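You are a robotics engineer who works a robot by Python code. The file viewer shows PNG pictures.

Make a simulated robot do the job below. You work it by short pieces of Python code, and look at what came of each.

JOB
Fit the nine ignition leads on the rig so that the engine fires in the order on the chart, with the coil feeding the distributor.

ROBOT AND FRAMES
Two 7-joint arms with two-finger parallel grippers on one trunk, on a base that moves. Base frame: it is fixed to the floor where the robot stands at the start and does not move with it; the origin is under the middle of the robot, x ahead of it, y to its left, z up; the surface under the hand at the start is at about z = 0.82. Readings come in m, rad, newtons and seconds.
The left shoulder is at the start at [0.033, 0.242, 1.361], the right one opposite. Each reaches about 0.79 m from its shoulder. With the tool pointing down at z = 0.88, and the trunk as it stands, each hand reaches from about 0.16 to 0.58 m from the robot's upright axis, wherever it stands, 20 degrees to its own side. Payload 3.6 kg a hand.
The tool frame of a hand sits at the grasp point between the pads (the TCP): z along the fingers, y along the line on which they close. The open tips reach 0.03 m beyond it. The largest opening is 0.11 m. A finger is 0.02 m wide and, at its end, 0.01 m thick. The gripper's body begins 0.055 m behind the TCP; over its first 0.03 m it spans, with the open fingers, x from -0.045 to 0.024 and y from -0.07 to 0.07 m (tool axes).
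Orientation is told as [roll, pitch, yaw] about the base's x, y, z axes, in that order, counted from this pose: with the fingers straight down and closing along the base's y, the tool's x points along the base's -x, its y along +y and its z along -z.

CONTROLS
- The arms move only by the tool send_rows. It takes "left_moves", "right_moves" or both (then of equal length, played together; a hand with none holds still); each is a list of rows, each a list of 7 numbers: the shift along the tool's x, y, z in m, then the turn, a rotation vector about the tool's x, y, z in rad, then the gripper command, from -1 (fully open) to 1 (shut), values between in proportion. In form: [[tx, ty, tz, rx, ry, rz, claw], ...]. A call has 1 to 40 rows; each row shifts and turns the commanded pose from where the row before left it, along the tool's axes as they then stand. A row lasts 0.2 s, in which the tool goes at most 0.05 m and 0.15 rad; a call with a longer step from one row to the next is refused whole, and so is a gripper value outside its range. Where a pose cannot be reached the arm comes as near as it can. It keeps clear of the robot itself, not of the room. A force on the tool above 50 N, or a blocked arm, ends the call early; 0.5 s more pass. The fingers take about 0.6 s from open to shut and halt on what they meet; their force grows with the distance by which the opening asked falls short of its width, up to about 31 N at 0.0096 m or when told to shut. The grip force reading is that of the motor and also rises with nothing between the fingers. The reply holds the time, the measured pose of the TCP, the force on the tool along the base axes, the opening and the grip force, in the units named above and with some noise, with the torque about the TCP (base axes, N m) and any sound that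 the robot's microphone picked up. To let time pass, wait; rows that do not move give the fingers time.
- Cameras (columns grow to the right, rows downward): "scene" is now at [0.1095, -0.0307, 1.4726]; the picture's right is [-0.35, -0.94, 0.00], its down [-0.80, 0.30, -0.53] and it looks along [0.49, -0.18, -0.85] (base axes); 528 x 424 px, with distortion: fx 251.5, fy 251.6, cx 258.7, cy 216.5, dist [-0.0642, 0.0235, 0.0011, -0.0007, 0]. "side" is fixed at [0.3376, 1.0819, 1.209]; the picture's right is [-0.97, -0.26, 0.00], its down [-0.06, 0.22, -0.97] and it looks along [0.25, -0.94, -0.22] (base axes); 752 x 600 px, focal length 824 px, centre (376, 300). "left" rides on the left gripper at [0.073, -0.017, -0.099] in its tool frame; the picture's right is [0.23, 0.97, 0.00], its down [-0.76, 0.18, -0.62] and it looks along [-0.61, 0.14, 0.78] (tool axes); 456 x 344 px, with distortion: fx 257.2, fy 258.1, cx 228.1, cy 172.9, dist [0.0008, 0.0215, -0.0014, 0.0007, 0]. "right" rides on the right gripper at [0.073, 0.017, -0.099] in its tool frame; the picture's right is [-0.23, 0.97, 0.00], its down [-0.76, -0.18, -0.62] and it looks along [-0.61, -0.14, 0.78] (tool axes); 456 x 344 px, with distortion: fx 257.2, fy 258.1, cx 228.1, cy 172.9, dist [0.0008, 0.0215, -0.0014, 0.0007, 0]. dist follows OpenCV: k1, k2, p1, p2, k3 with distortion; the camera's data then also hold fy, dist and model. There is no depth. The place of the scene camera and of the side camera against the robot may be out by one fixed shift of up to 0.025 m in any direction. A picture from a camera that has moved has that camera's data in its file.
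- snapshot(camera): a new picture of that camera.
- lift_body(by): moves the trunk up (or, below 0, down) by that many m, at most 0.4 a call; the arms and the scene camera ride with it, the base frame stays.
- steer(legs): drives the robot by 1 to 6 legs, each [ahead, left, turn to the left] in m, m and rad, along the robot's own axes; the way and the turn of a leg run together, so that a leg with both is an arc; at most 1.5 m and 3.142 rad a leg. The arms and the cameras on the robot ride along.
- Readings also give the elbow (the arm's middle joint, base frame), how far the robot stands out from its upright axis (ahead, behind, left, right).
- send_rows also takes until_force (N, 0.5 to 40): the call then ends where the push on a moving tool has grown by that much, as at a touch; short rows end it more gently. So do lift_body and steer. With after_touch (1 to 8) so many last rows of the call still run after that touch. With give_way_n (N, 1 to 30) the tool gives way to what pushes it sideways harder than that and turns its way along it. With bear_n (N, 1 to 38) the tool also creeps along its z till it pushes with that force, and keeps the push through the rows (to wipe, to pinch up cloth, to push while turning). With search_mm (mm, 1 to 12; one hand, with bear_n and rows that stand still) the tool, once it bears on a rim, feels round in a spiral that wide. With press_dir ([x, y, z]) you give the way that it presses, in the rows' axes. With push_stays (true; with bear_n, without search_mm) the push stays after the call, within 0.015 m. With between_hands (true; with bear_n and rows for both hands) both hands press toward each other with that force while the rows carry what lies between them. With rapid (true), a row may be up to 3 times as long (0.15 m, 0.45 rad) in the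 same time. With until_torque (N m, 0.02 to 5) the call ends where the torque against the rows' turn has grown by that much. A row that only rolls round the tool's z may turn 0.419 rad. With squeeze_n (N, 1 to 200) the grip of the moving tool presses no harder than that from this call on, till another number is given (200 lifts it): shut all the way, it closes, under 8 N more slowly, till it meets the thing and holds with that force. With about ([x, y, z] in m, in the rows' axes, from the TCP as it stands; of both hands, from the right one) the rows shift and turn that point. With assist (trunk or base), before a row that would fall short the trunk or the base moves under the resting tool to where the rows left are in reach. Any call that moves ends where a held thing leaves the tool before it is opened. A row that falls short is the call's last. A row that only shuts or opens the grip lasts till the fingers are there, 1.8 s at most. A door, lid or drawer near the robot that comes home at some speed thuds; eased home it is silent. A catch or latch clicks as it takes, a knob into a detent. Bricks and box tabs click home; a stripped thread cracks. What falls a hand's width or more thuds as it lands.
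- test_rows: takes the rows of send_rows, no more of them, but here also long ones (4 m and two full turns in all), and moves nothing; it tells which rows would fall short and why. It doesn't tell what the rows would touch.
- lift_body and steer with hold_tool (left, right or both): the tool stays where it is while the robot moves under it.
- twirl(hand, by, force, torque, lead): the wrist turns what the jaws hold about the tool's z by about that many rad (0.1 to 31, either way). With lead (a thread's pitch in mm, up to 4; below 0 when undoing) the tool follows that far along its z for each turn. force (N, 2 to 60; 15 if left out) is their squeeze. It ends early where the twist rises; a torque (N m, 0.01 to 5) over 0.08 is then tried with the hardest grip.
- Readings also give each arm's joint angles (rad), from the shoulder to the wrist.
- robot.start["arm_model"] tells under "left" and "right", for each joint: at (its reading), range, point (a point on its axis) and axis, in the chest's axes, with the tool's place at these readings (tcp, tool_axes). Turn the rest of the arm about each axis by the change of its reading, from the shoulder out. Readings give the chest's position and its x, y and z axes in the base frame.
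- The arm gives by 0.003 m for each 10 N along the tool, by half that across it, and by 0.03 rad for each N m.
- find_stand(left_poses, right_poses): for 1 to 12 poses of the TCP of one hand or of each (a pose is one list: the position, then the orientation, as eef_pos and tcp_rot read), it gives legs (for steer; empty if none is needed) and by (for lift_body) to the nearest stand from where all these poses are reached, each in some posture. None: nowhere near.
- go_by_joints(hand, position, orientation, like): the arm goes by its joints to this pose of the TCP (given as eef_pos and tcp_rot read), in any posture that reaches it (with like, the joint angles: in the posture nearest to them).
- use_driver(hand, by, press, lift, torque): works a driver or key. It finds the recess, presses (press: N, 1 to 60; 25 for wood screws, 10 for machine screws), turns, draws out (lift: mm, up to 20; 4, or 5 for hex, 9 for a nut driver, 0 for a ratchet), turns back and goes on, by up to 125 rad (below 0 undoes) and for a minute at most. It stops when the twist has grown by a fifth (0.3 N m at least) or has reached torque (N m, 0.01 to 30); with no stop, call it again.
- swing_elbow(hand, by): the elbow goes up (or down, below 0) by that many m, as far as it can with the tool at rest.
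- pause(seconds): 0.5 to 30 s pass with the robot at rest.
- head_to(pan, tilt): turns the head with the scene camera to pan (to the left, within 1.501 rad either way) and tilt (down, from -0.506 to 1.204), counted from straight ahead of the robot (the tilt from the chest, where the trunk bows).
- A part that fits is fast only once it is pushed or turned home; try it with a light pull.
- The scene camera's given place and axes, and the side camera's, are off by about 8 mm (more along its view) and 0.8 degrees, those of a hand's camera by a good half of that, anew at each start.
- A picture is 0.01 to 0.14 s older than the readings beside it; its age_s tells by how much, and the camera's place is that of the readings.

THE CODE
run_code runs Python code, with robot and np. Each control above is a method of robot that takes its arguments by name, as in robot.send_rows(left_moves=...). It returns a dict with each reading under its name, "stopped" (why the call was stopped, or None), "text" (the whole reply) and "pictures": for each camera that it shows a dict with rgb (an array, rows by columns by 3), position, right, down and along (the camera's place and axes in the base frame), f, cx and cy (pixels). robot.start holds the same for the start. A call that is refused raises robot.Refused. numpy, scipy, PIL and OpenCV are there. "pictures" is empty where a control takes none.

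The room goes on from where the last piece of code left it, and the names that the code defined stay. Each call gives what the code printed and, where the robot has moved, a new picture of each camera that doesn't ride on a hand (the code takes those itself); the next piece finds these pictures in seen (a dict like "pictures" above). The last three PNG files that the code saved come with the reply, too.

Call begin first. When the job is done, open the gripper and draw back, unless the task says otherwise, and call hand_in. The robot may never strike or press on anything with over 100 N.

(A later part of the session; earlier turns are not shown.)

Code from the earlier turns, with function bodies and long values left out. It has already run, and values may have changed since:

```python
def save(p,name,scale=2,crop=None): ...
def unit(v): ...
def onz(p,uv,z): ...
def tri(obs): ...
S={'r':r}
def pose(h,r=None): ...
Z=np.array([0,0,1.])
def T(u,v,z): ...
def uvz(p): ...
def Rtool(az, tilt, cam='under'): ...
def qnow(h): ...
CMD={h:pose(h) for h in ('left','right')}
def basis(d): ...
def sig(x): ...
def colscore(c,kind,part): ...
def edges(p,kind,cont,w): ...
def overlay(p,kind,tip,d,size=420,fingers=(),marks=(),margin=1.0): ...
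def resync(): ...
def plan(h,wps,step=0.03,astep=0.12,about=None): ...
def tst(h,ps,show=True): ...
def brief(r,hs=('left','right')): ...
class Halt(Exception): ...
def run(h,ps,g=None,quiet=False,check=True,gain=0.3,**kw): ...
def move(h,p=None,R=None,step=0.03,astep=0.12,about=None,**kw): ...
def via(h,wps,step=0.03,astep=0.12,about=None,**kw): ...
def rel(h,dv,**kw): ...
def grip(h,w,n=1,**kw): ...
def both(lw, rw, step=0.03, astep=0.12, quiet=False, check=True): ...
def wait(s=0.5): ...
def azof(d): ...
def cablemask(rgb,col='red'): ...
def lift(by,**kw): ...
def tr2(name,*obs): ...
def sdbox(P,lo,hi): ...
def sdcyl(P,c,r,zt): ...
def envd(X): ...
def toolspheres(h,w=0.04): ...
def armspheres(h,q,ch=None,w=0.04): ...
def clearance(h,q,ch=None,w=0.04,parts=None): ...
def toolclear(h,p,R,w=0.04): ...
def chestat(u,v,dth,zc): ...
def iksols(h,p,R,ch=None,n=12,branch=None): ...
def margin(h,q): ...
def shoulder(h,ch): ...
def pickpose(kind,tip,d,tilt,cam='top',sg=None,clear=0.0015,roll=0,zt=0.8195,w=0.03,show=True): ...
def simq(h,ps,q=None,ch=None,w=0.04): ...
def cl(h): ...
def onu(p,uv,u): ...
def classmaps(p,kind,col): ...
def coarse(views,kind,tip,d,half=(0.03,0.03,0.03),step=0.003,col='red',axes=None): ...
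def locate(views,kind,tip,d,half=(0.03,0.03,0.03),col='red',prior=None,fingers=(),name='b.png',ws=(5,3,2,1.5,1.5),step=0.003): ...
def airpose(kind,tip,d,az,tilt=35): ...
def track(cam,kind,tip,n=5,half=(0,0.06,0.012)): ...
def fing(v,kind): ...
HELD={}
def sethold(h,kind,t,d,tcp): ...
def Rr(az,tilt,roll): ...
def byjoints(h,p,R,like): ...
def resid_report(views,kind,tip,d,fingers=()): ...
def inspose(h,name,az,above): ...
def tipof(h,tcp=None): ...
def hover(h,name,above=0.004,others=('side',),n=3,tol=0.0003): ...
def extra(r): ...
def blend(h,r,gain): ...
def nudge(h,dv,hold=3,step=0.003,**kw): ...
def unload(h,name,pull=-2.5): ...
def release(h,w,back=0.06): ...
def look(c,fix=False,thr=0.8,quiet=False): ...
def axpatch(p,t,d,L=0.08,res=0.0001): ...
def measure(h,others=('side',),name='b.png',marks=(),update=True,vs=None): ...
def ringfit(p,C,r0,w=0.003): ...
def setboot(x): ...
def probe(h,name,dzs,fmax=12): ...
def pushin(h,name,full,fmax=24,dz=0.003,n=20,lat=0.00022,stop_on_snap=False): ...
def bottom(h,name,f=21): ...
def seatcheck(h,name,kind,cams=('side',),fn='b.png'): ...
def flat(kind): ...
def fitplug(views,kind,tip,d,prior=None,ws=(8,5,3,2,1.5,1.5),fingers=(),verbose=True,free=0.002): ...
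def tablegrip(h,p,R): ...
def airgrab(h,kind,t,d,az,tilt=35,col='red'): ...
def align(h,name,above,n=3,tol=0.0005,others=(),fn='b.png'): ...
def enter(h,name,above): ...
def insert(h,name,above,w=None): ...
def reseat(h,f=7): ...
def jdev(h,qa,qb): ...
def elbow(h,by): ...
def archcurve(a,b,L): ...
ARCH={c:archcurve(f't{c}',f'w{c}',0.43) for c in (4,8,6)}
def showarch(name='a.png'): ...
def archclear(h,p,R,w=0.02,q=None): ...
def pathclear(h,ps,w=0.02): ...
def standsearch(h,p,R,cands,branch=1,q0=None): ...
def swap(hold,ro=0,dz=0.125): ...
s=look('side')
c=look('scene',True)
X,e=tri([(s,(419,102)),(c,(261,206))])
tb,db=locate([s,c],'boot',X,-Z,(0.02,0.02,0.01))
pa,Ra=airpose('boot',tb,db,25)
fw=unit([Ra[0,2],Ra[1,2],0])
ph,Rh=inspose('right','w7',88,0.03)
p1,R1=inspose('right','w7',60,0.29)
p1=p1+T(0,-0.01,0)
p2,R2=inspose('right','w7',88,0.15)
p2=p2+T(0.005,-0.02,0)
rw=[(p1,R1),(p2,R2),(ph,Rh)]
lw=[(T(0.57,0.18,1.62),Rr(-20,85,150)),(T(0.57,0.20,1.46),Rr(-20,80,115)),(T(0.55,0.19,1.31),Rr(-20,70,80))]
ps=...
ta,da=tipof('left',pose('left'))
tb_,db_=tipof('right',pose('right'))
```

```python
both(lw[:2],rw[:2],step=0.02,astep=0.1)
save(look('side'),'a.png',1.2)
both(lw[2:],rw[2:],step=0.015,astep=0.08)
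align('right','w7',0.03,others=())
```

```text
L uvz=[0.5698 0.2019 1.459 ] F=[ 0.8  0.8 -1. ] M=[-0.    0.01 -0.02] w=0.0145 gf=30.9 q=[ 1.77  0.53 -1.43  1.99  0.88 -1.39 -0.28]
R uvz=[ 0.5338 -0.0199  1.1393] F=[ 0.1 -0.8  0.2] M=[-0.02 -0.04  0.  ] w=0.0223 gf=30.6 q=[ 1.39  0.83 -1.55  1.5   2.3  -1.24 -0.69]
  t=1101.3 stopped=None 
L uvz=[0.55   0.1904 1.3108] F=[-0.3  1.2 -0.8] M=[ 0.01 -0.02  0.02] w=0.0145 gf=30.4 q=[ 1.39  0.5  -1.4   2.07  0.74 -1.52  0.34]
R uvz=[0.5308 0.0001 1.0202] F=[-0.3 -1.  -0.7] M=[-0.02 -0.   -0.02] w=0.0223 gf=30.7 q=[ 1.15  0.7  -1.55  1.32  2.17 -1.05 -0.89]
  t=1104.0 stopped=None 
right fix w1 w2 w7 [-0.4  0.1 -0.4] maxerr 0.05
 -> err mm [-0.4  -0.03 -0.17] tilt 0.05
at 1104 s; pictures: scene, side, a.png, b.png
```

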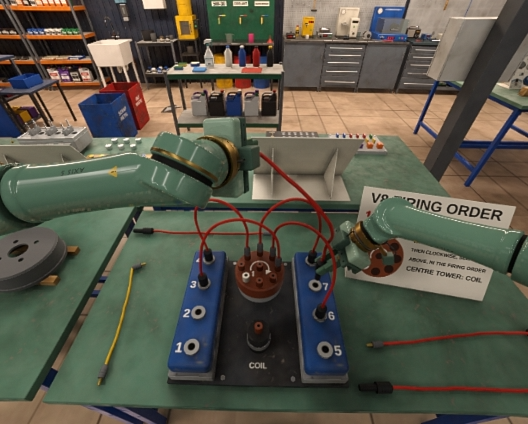

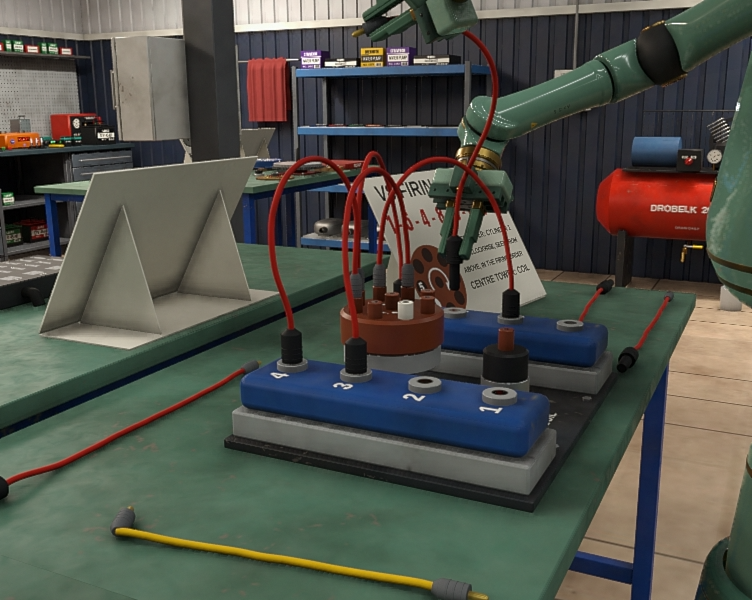

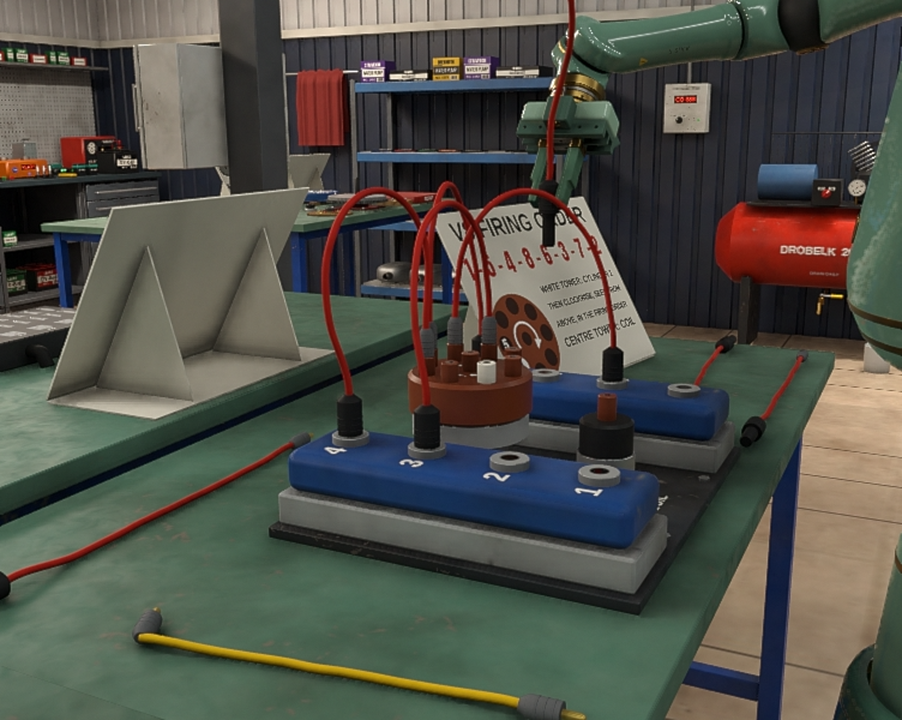

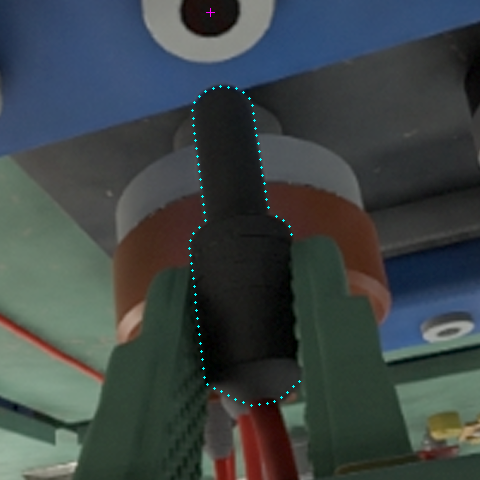

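```python
move('left',T(0.55,0.17,1.26),None,step=0.015)
insert('right','w7',0.03)
seatcheck('right','w7','boot')
```

```text
L uvz=[0.5498 0.1699 1.26  ] F=[-0.6  0.2 -0.8] M=[-0.03  0.    0.  ] w=0.0145 gf=31.0 q=[ 1.3   0.44 -1.47  2.01  0.57 -1.48  0.38]
  t=1105.6 stopped=None 
enter [-0.1 -0.3 -8.9] F [-1.3 -0.5  0. ] None 
  tip-hole [  0.5   0.5 -12.5] F [-0.2 -0.6 -0.5] M [-0.    0.1   0.01]  
  tip-hole [  0.2   0.8 -16.3] F [-1.6 -1.2  1.4] M [-0.    0.11  0.01]  
  tip-hole [  0.2   0.4 -20.2] F [-1.3  0.   3. ] M [0.01 0.08 0.03]  
  tip-hole [  0.3   1.2 -21.9] F [-1.1 -1.6  4.9] M [0.03 0.13 0.02]  
  tip-hole [ -0.7   1.1 -24.3] F [-2.2 -0.8 10.3] M [0.08 0.13 0.  ]  
  tip-hole [  0.4   1.8 -28.7] F [-2.9 -1.5  9.6] M [0.1  0.13 0.04]  
  tip-hole [ -0.2   0.9 -32.8] F [-1.2  1.1  9.4] M [ 0.2  -0.01  0.02]  
  tip-hole [ -1.4   0.5 -35.3] F [-0.8  0.4  8.6] M [0.12 0.02 0.03]  
  tip-hole [ -0.2   0.6 -38.9] F [-0.9 -0.4 10.6] M [0.06 0.01 0.02]  heard: snap
  tip-hole [ -1.    0.5 -39.4] F [-2.7 -1.2 15.9] M [ 0.17  0.15 -0.02]  
  press -39.4 [-3.7 -2.2 20.1] 
  press -39.4 [-4.1 -2.1 25.2] 
  up: depth -39.4 F [-2.7 -1.3 16.7] 
  up: depth -39.5 F [-1.2 -2.   8.7] 
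  up: depth -39.4 F [ 2.   1.7 -0.1] 
  up: depth -39.3 F [2.9 1.5 0. ] 
  up: depth -39.4 F [2.2 3.3 0.4] 
  up: depth -39.4 F [ 2.1  2.7 -3.8] 
  reseat 10.3 eased [-2.1  1.1  3.3] 
  opened F [-0.7  0.1 -0.9] cmd-meas [-0.5 -0.9 -1.4] 
R uvz=[ 0.5269 -0.0534  0.9965] F=[ 0.  -0.7  0.5] M=[ 0.   -0.02  0.03] w=0.0382 gf=0.1 q=[ 1.08  0.76 -1.5   1.23  2.24 -1.09 -1.06]
  t=1140.7 stopped=None 
right no fix
fit boot ['right: n=77/143 mad=0.25 off=1.6', 'side: n=48/85 mad=0.33 off=0.0']
SEAT w7 [ -1.1106   0.2413 -40.3843] [ 0.004  -0.0375 -0.9993]
at 1142 s; pictures: scene, side, b.png
```

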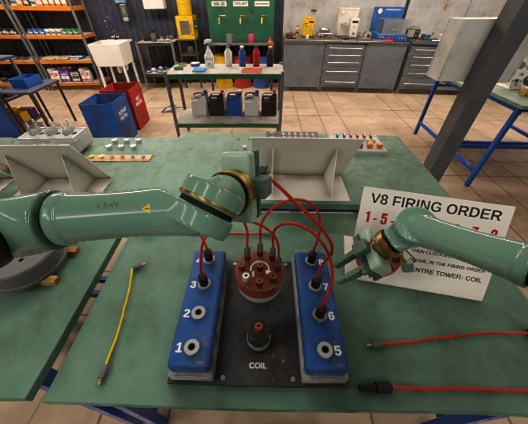

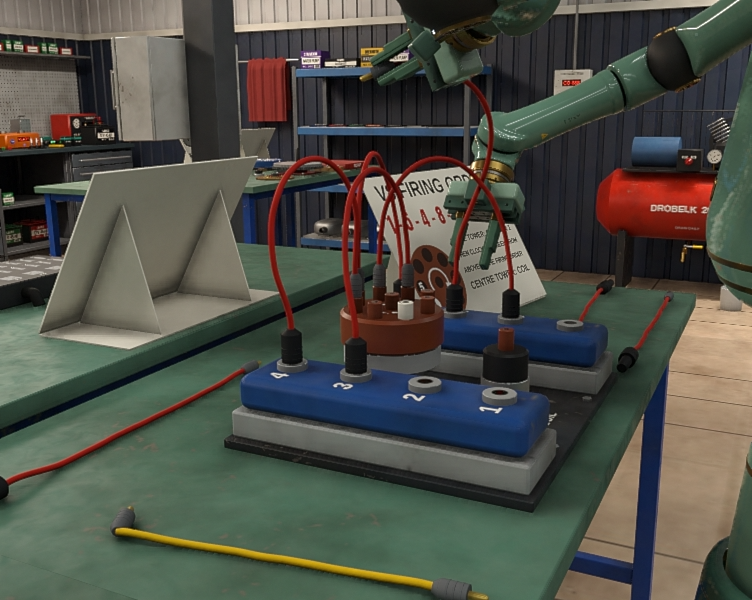

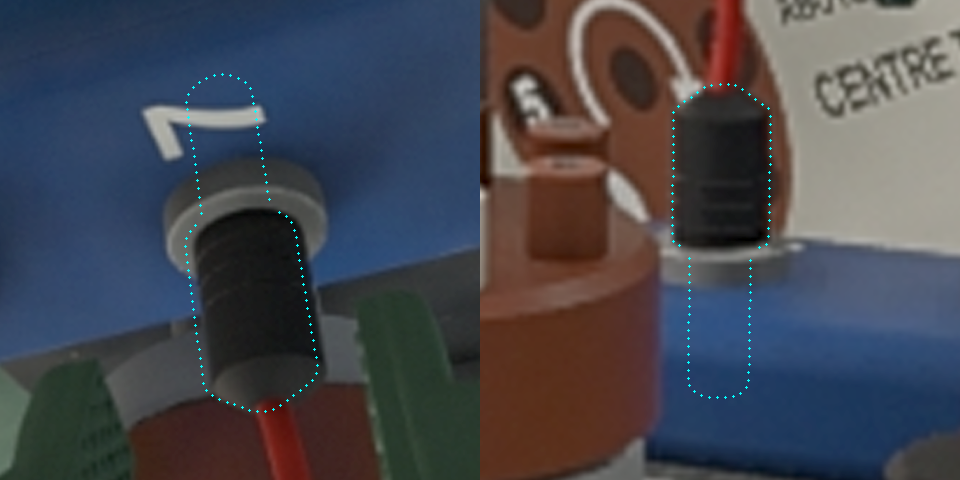

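```python
p,R=CMD['right']
via('right',[(T(0.52,-0.09,1.06),R),(T(0.47,-0.16,1.20),Rtool(60,35)),(T(0.40,-0.22,1.22),Rtool(25,35))],step=0.025)
ph,Rh=inspose('left','t7',-18,0.012)
p2,R2=inspose('left','t7',-18,0.10); p2=p2+T(-0.04,0.01,0)
lw=[(T(0.49,0.17,1.19),Rr(-18,50,35)),(p2,R2),(ph+Z*0.02,Rh),(ph,Rh)]
ps=plan('left',lw); simq('left',ps); pathclear('left',ps,0.015)
```

```text
R uvz=[ 0.3984 -0.2203  1.2197] F=[0.1 0.  0.3] M=[-0.03 -0.03  0.  ] w=0.0382 gf=0.0 q=[ 1.37  1.76 -1.43  2.28  1.74 -1.01  0.4 ]
  t=1146.6 stopped=None 
sim left clear (0.009, 'arch6b', 'hand') margin 0.45 err 0.0003 q [ 0.77  0.15 -1.2   1.57  0.76 -1.59  1.38]
arch clearance left {4: 0.063, 8: 0.068, 6: 0.028, 3: 0.018} q [ 0.77  0.15 -1.2   1.57  0.76 -1.59  1.38] err 0.0
at 1147 s; pictures: scene, side
```

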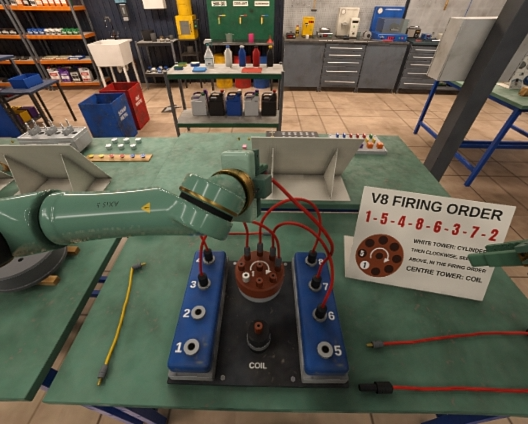

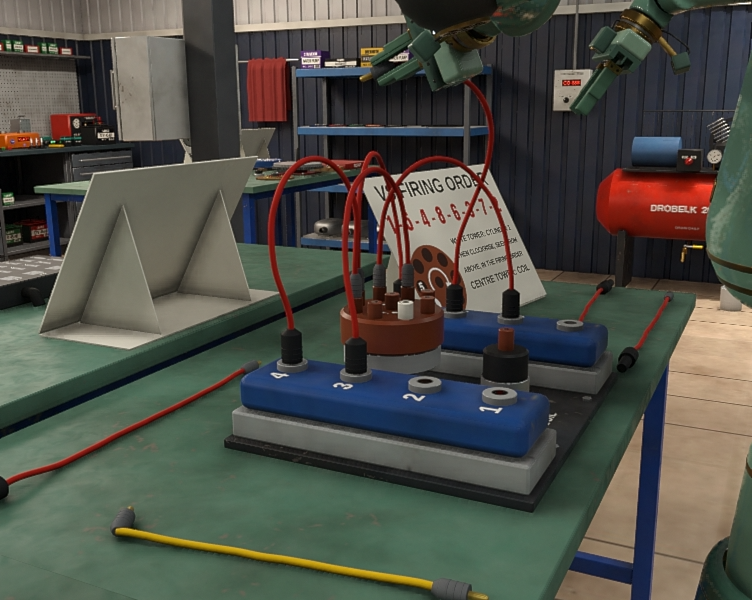

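```python
via('left',lw[:2],step=0.015,astep=0.08,until_force=6)
save(look('side'),'a.png',1.2)
via('left',lw[2:],step=0.01,astep=0.08,until_force=6)
align('left','t7',0.012,others=('side',))
```

```text
L uvz=[0.4694 0.1454 1.12  ] F=[ 0.5  0.2 -0.6] M=[ 0.01  0.01 -0.02] w=0.0145 gf=31.1 q=[ 0.79  0.18 -1.11  1.89  0.99 -2.01  1.57]
  t=1158.5 stopped=None 
L uvz=[0.5091 0.1364 1.0303] F=[-1.   1.1 -0.5] M=[-0.    0.02 -0.01] w=0.0145 gf=31.0 q=[ 0.77  0.15 -1.21  1.57  0.75 -1.57  1.37]
  t=1163.2 stopped=None 
left fix t1 t5 t7 t2 [-0.3 -0.1 -1.6] maxerr 0.08
fit pin ['left: n=66/107 mad=0.32 off=2.9', 'side: n=29/31 mad=0.26 off=0.1']
in hand left ('pin', array([0.0162, 0.0003, 0.0503]), array([0.5736, 0.0026, 0.8191])) angle 35.0
 -> err mm [-1.5  -0.12  1.03] tilt 0.41
left fix t1 t5 t7 t2 [ 0.7 -0.3  0.3] maxerr 0.09
fit pin ['left: n=66/108 mad=0.32 off=2.3', 'side: n=30/31 mad=0.37 off=0.0']
in hand left ('pin', array([0.0165, 0.0002, 0.0498]), array([0.5767, 0.0001, 0.8169])) angle 35.2
 -> err mm [ 0.05  0.98 -0.4 ] tilt 0.64
left fix t1 t5 t7 t2 tc [ 0.6 -0.2 -0.6] maxerr 0.14
fit pin ['left: n=65/109 mad=0.39 off=2.1', 'side: n=30/31 mad=0.18 off=0.1']
in hand left ('pin', array([0.0165, 0.0004, 0.05  ]), array([0.5822, 0.0034, 0.8131])) angle 35.6
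 -> err mm [ 0.23 -1.13 -0.03] tilt 0.98
at 1166 s; pictures: scene, side, a.png, b.png
```

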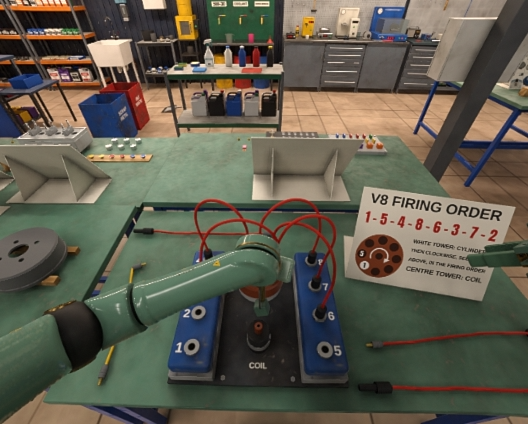

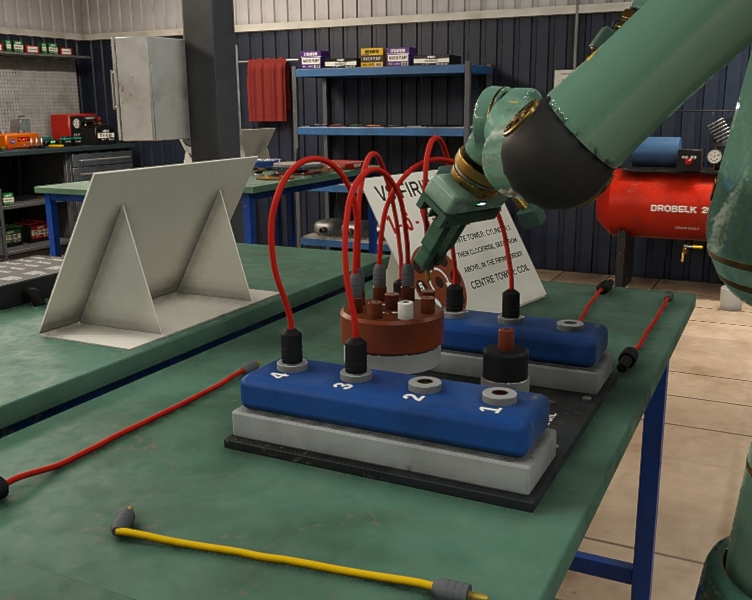

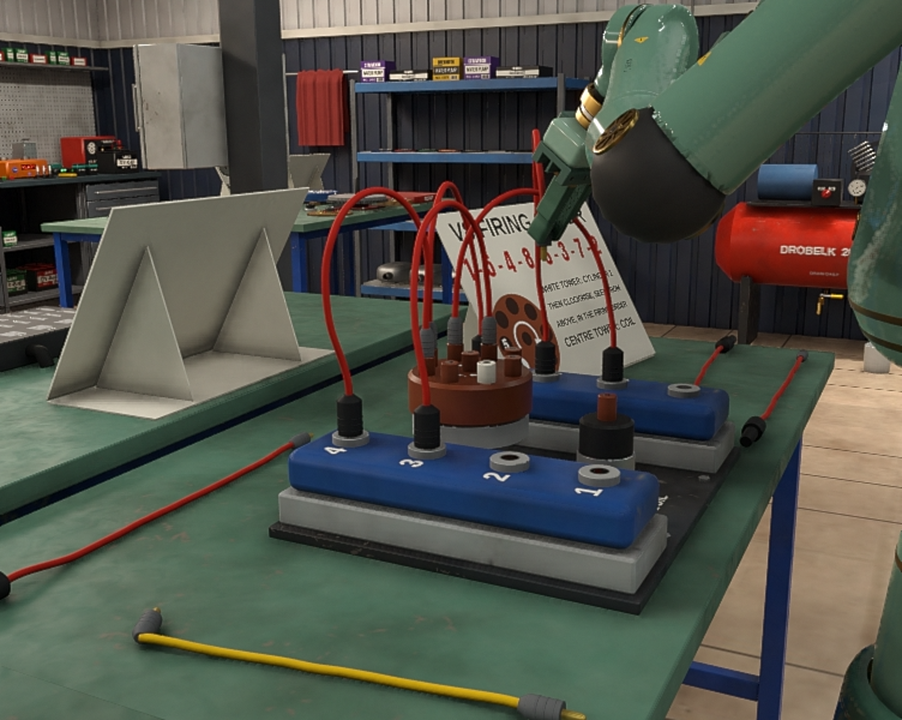

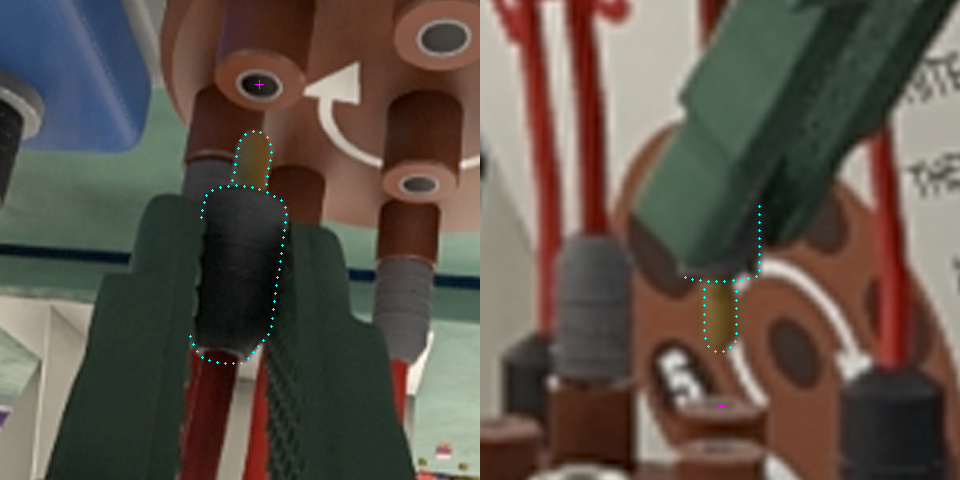

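```python
nudge('left',T(0.0002,-0.0006,0))
e=align('left','t7',0.012,n=1,others=('side',))
if np.linalg.norm(e[:2])<0.0009:
    insert('left','t7',0.012)
    seatcheck('left','t7','pin')
```

```text
left fix t1 t5 t7 t2 [ 0.9 -0.2 -0.8] maxerr 0.12
fit pin ['left: n=65/110 mad=0.41 off=2.2', 'side: n=30/31 mad=0.29 off=-0.0']
in hand left ('pin', array([0.0164, 0.0003, 0.0499]), array([0.5799, 0.0025, 0.8147])) angle 35.4
 -> err mm [-0.05  0.03  0.35] tilt 0.89
enter [ 0.  -0.  -3.5] F [ 0.8 -0.4  0.3] None 
  tip-hole [ 0.5  0.2 -6. ] F [-0.8  0.1  4.3] M [-0.01 -0.06  0.  ]  
  tip-hole [ 0.  -0.6 -8.2] F [-0.1  0.3  2.8] M [ 0.03 -0.01 -0.01]  
  tip-hole [ 1.1 -0.2 -9.1] F [-1.7  0.9  6.5] M [-0.   -0.09  0.  ]  
  tip-hole [  1.4   0.7 -13. ] F [-0.5  2.  11. ] M [-0.02 -0.14 -0.01]  
  tip-hole [ -0.2  -0.4 -14. ] F [ 0.9  3.3 10.2] M [-0.03 -0.22  0.  ]  heard: snap
  tip-hole [  0.7   0.6 -16.9] F [-0.7  0.3 13.6] M [-0.12 -0.27 -0.02]  
  tip-hole [  0.8   0.6 -16.8] F [-0.3  1.7 17.3] M [-0.08 -0.32  0.02]  
  press -16.9 [-1.8  3.1 22.6] 
  up: depth -16.9 F [ 0.7  0.9 14.9] 
  up: depth -16.8 F [0.7 0.1 6.2] 
  up: depth -16.8 F [ 1.7 -2.4  0.6] 
  up: depth -16.8 F [ 2.4 -1.2 -1. ] 
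  up: depth -15.4 F [ 1.3 -3.3 -6.7] 
  reseat 10.9 eased [ 0.6 -2.3  2.5] 
  opened F [-0.4  0.2 -0.2] cmd-meas [-0.8  0.2  0.7] 
L uvz=[0.4553 0.1559 1.0517] F=[-0.5  1.1  0.6] M=[ 0.01  0.02 -0.01] w=0.0245 gf=0.0 q=[ 0.69  0.24 -1.19  1.84  0.79 -1.79  1.51]
  t=1192.3 stopped=None 
left fix t1 t2 tc [-0.2 -0.3 -0.4] maxerr 0.08
fit pin ['left: n=58/91 mad=0.54 off=0.9', 'side: n=45/59 mad=0.34 off=0.1']
SEAT t7 [  0.1324  -0.4882 -15.8483] [-0.0154 -0.0215 -0.9997]
at 1193 s; pictures: scene, side, b.png
```

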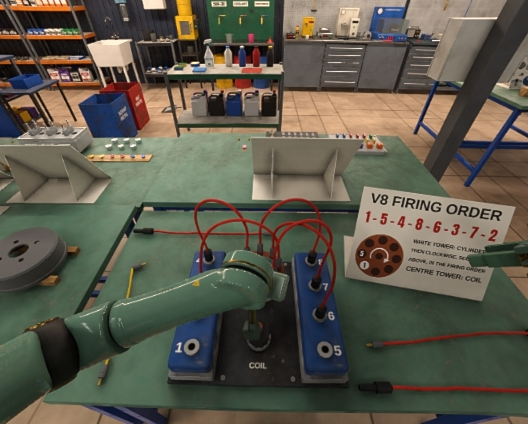

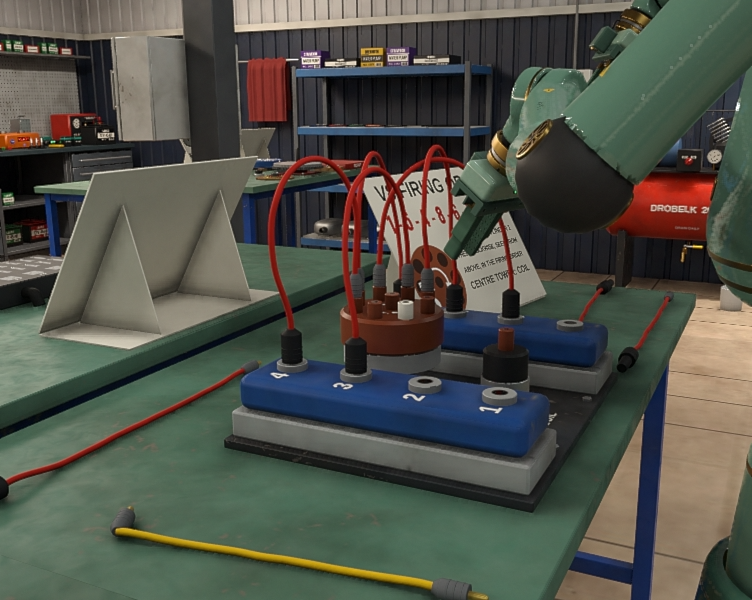

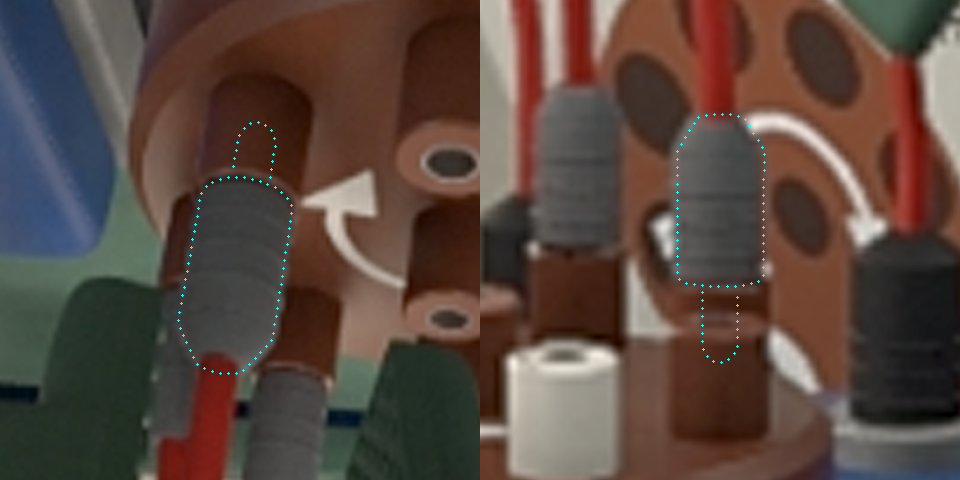

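```python
ARCH[7]=archcurve('t7','w7',0.43)
R=CMD['left'][1]
via('left',[(T(0.42,0.20,1.10),R),(T(0.38,0.36,1.12),Rtool(-10,25))],step=0.025)
w=[(T(0.35,0.50,1.02),Rtool(0,5)),(T(0.345,0.555,0.93),Rtool(0,0))]
simq('left',plan('left',w))
via('left',w,step=0.025)
showarch('a.png')
v=look('left'); save(v,'b.png',1.5)
```

```text
L uvz=[0.3798 0.3589 1.1202] F=[ 0.  -0.1  0.5] M=[ 0.01  0.   -0.02] w=0.0245 gf=0.1 q=[ 0.56  0.84 -0.85  2.44  1.35 -2.08  1.69]
  t=1195.6 stopped=None 
sim left clear (0.118, 'table', 'hand') margin 0.1 err 0.0 q [ 0.2   1.09 -0.74  1.8   1.36 -1.44  0.98]
L uvz=[0.3451 0.5546 0.9308] F=[-0.  -0.3  0.5] M=[0. 0. 0.] w=0.0245 gf=0.0 q=[ 0.22  1.1  -0.77  1.8   1.36 -1.43  0.99]
  t=1198.4 stopped=None 
at 1198 s; pictures: scene, side, a.png, b.png
```

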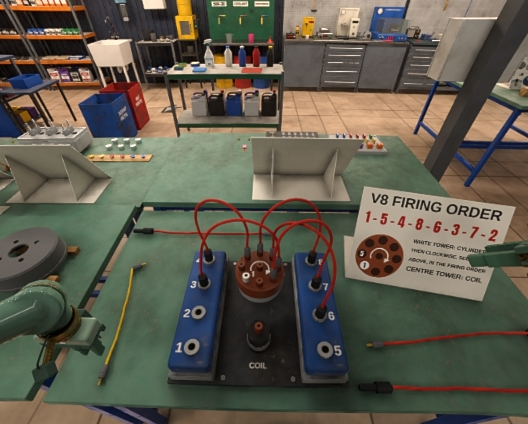

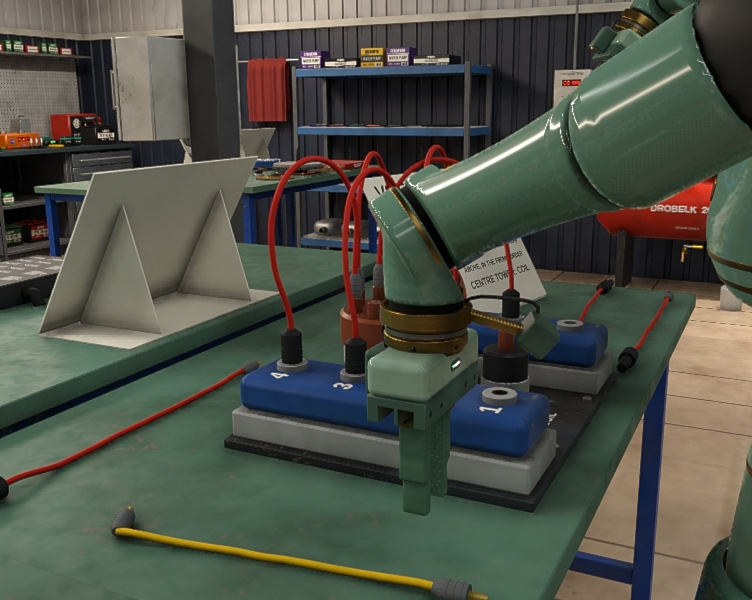

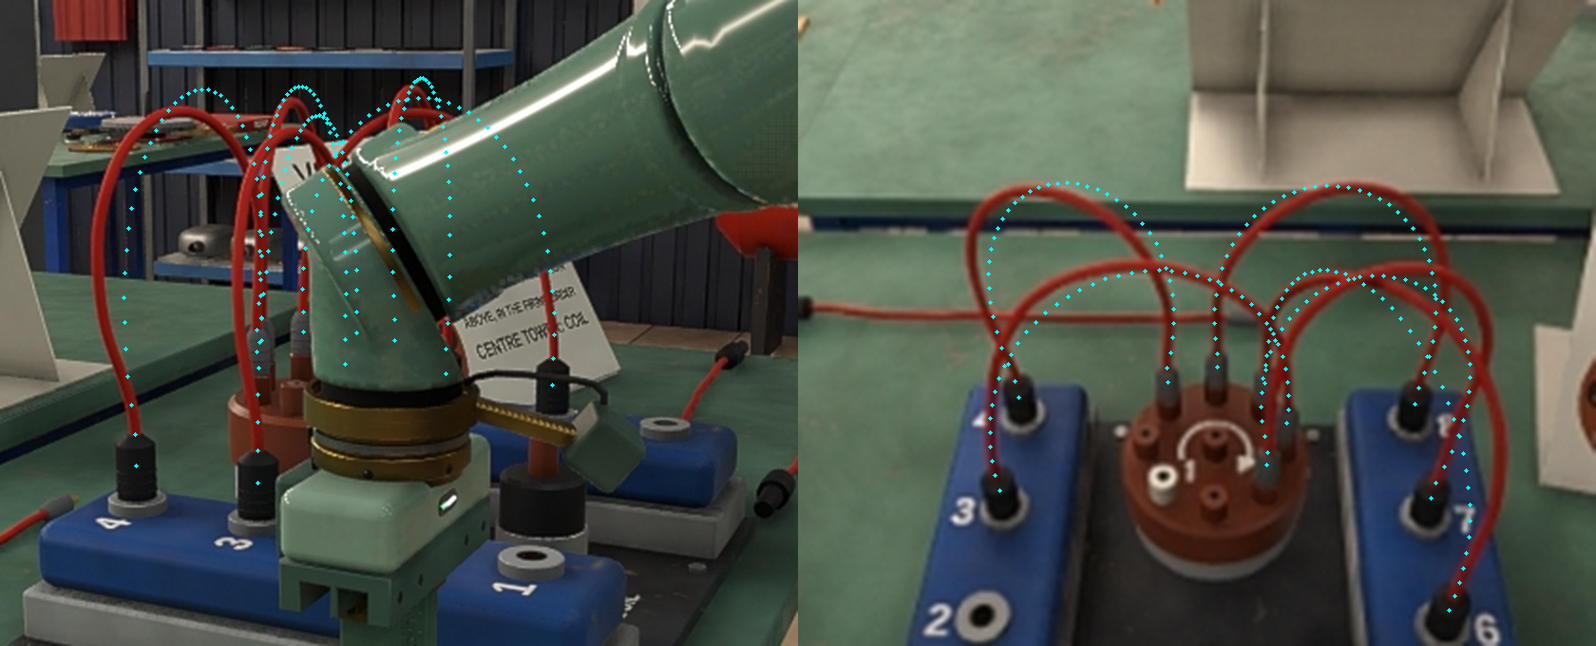

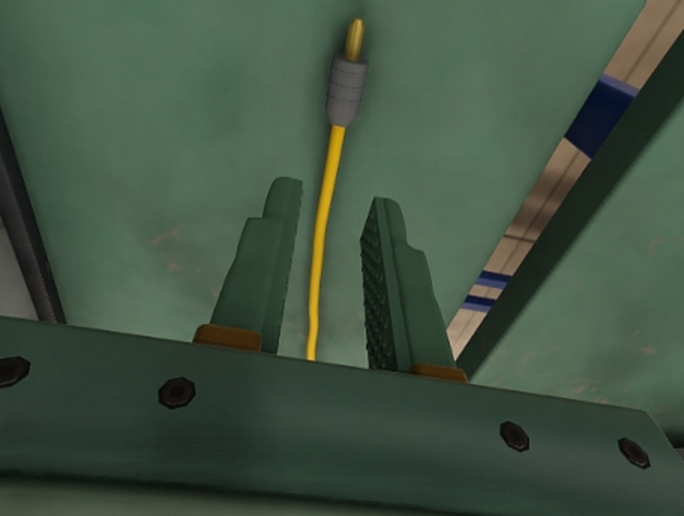

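```python
s=look('side')
t0=onz(v,(358/1.5,18/1.5),0.828); t1=onz(v,(338/1.5,125/1.5),0.828); print(uvz(t0),uvz(t1))
ty,dy=locate([v,s],'pin',t0,unit(t0-t1),(0.006,0.006,0.002),col='y',prior=flat('pin'),step=0.002)
print([ (j['range']) for j in robot.start['arm_model']['left']['joints']] if 'joints' in robot.start['arm_model']['left'] else robot.start['arm_model']['left'])
for tl in (0,-10,10):
    R=Rtool(azof(-dy),tl); c=ty-dy*0.031; p=c.copy(); p[2]=0.8195+0.002+0.03+0.002*abs(tl)/10; p=p-R[:,2]*0.0+ (-R[:,2]*[1,1,0])*0.024
    print(tl,uvz(p)); simq('left',plan('left',[(p+Z*0.03,R),(p,R)]),w=0.03)
```

```text
[0.2923 0.553  0.828 ] [0.3388 0.5549 0.828 ]
coarse score 7.0 shift [-0.002  0.     0.   ]
fit pin ['left: n=114/125 mad=0.26 off=1.1', 'side: n=61/61 mad=0.36 off=-0.3']
pin tip [0.2918 0.553  0.8267] dir [-0.9995 -0.0287 -0.011 ]
{'at': [1.71583, 0.59568, -1.60675, 1.95878, 2.27137, -1.8956, 1.9703], 'range': [[-1.15192, 2.96706], [-0.40143, 2.56563], [-2.56563, 2.56563], [0.03491, 2.51327], [-2.86234, 2.86234], [-2.86234, 2.86234], [-3.00197, 3.00197]], 'point': [[0.0194, 0.1738, 0.0002], [0.0194, 0.2418, 0.0002], [0.0961, 0.2943, 0.0115], [0.2913, 0.3927, 0.039], [0.3388, 0.3086, 0.0424], [0.3796, 0.1171, 0.0419], [0.3816, 0.1171, -0.0131]], 'axis': [[0.0, -1.0, 0.0001], [-0.1449, 0.0001, 0.9894], [-0.8191, -0.561, -0.1199], [0.1249, 0.0297, -0.9917], [-0.2085, 0.978, 0.003], [-0.8161, 0.336, 0.4702], [-0.0371, 0.0001, 0.9993]], 'slides': [False, False, False, False, False, False, False], 'tcp': [0.3866, 0.117, -0.148], 'tool_axes': [[-0.9993, -0.001, -0.0371], [-0.001, 1.0, -0.0002], [0.0371, -0.0001, -0.9993]]}
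0 [0.3228 0.5539 0.8515]
sim left clear (0.04, 'table', 'hand') margin 0.75 err 0.0 q [ 0.14  0.96 -0.81  1.6   1.18 -1.24  0.89]
-10 [0.327  0.554  0.8535]
sim left clear (0.041, 'table', 'hand') margin 0.81 err 0.0 q [ 0.26  0.9  -0.84  1.48  1.39 -1.47  0.87]
10 [0.3187 0.5537 0.8535]
sim left clear (0.041, 'table', 'hand') margin 0.7 err 0.0 q [ 0.02  1.02 -0.77  1.7   0.93 -1.02  0.96]
at 1198 s; pictures: b.png
```

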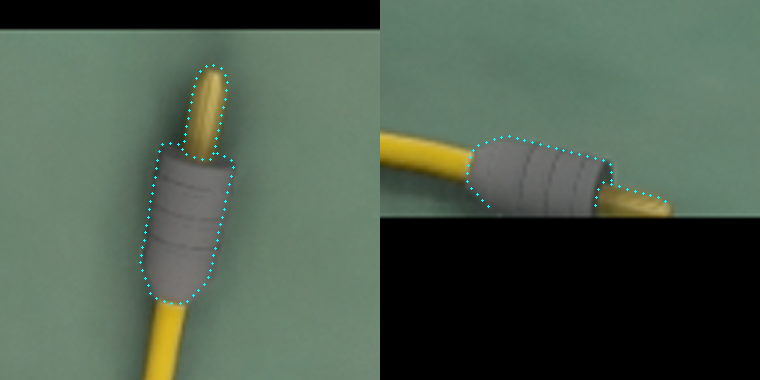

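```python
R=Rtool(azof(-dy),0); p=ty-dy*0.029; p[2]=0.8515
grip('left',0.032,quiet=True)
tablegrip('left',p,R)
sethold('left','pin',ty,dy,pose('left')); HELD['left'][1][1]=0; HELD['left'][2][1]=0
w=[(T(0.335,0.555,0.92),R),(T(0.47,0.56,1.09),Rr(0,25,25)),(T(0.55,0.555,1.24),Rr(-10,55,75)),(T(0.56,0.50,1.50),Rr(-15,85,150)),(T(0.555,0.17,1.54),Rr(-20,90,180))]
simq('left',plan('left',w))
via('left',w[:3],step=0.012,astep=0.08)
save(look('side'),'a.png',1.0); save(look('left'),'b.png',1.3)
```

```text
L uvz=[0.322  0.5536 0.8514] F=[-0.4  0.1 -0.4] M=[ 0.   -0.01 -0.02] w=0.0316 gf=0.0 q=[ 0.14  0.97 -0.81  1.6   1.18 -1.24  0.89]
  t=1201.7 stopped=None 
L uvz=[0.322  0.5536 0.8514] F=[ 0.3 -0.1  0.3] M=[ 0.01 -0.01  0.02] w=0.0147 gf=31.2 q=[ 0.14  0.97 -0.81  1.6   1.18 -1.24  0.89]
  t=1202.2 stopped=None 
in hand left ('pin', array([0.0302, 0.0002, 0.0247]), array([ 0.9999, -0.0026,  0.013 ])) angle 89.3
sim left clear (0.062, 'table', 'hand') margin 0.38 err 0.0 q [ 1.53  0.3  -0.99  1.93  0.77 -1.6  -1.65]
L uvz=[0.5502 0.5549 1.241 ] F=[-0.  -0.9 -0.5] M=[0.04 0.03 0.01] w=0.0146 gf=31.4 q=[ 0.59  1.29 -0.55  1.98  1.19 -0.95 -0.54]
  t=1210.7 stopped=None
at 1212 s; pictures: scene, side, a.png, b.png
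```

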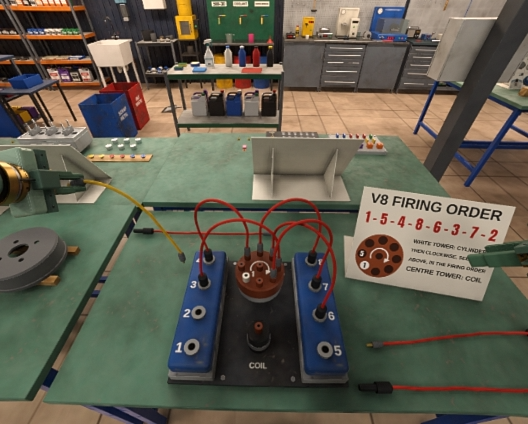

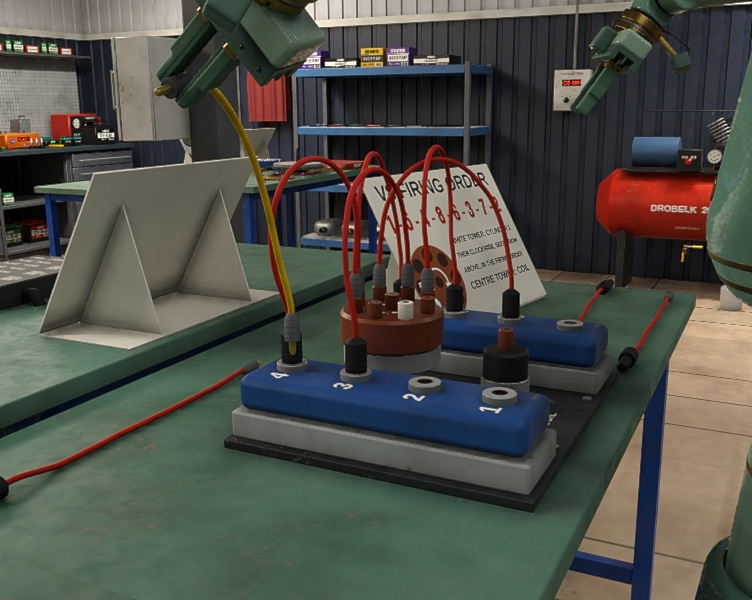

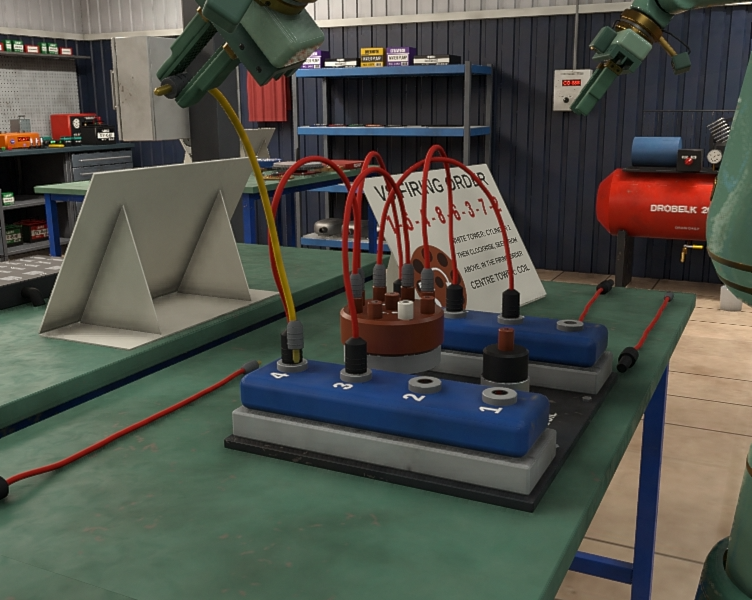

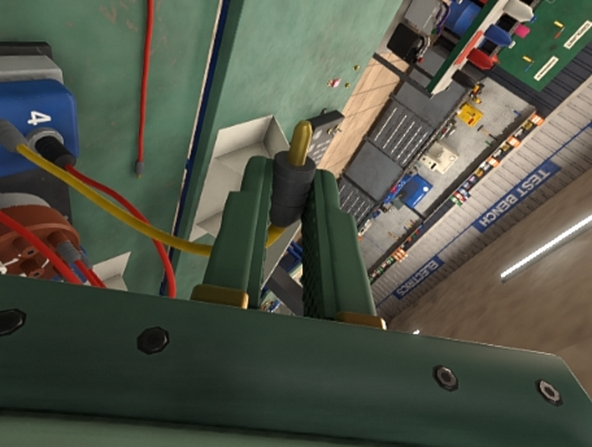

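```python
via('left',[(T(0.55,0.555,1.36),Rr(-10,62,88))]+w[3:],step=0.012,astep=0.06)
wait(15)
s=look('side'); c=look('scene',True)
save(s,'a.png',1.2); save(c,'b.png',1.6)
```

```text
L uvz=[0.5541 0.1688 1.5388] F=[-0.   0.7 -0.2] M=[0.01 0.02 0.  ] w=0.0146 gf=30.8 q=[ 1.52  0.3  -0.99  1.94  0.76 -1.61 -1.66]
  t=1228.8 stopped=None 
scene fix t1 w1 w5 w2 [ 0.1 -0.4 -0.7] maxerr 0.04
at 1244 s; pictures: scene, side, a.png, b.png
```

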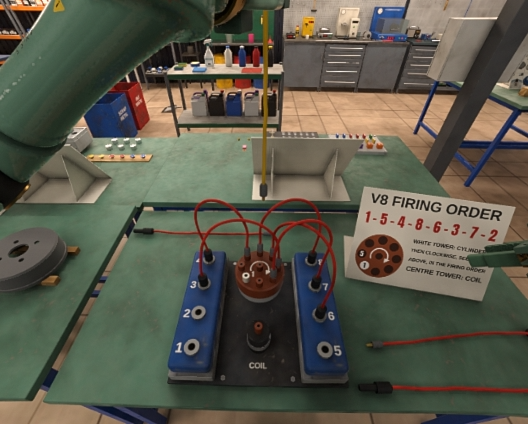

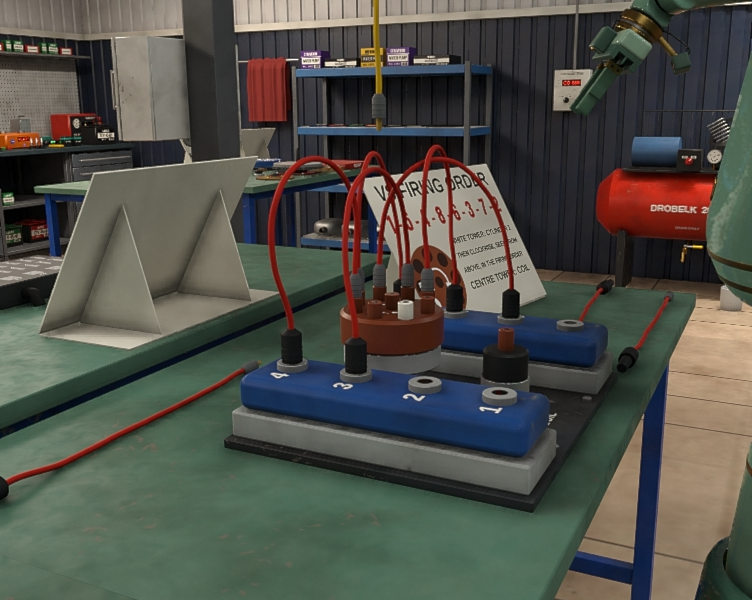

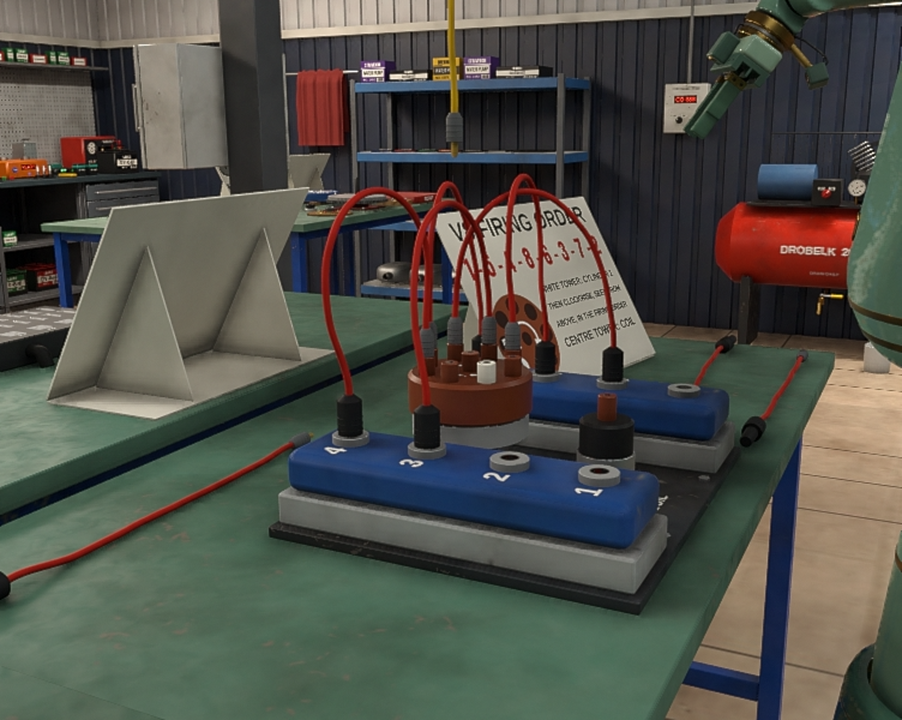

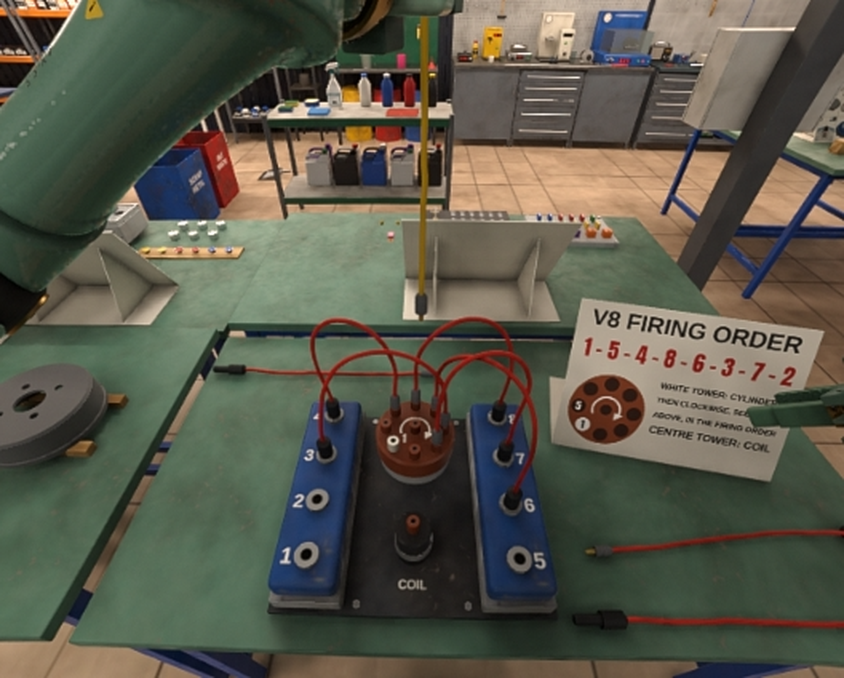

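```python
X,e=tri([(s,(379,131)),(c,(263,200))]); print(uvz(X),e)
p0=CMD['left'][0].copy(); move('left',T(0.525,0.17,1.575),None,step=0.002); X=X+CMD['left'][0]-p0
wait(10)
s=look('side'); c=look('scene',True)
tb,db=locate([s,c],'pin',X,-Z,(0.015,0.015,0.006),col='y')
ta,da=tipof('left',pose('left')); print('cable',np.linalg.norm(ta-da*0.046-(tb-db*0.046)))
pa,Ra=airpose('pin',tb,db,25); fw=unit([Ra[0,2],Ra[1,2],0])
ps=plan('right',[(pa-fw*0.06+T(0,-0.07,0.02),Ra),(pa-fw*0.048,Ra),(pa,Ra)])
simq('right',ps); pathclear('right',ps,0.06)
```

```text
[0.5771 0.1602 1.1762] [0.4, 0.4]
L uvz=[0.5254 0.1695 1.5763] F=[ 0.8 -0.8  0.5] M=[0.01 0.03 0.01] w=0.0146 gf=30.9 q=[ 1.59  0.26 -0.91  1.97  0.9  -1.77 -1.63]
  t=1249.1 stopped=None 
scene fix t1 w1 w5 w2 [ 0.2 -0.5 -0.6] maxerr 0.02
coarse score 6.18 shift [0. 0. 0.]
fit pin ['side: n=65/66 mad=0.33 off=0.2', 'scene: n=30/34 mad=0.05 off=0.1']
pin tip [0.5481 0.1617 1.2121] dir [ 0.0316 -0.0036 -0.9995]
cable 0.3023305713661539
sim right clear (0.111, 'arch8b', 'hand') margin 0.14 err 0.0 q [ 1.57  0.4  -1.46  1.83  1.5  -1.6   1.5 ]
arch clearance right {4: 0.143, 8: 0.127, 6: 0.119, 3: 0.125, 7: 0.104} q [ 1.57  0.4  -1.46  1.83  1.5  -1.6   1.5 ] err 0.0
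at 1259 s; pictures: scene, side, b.png
```

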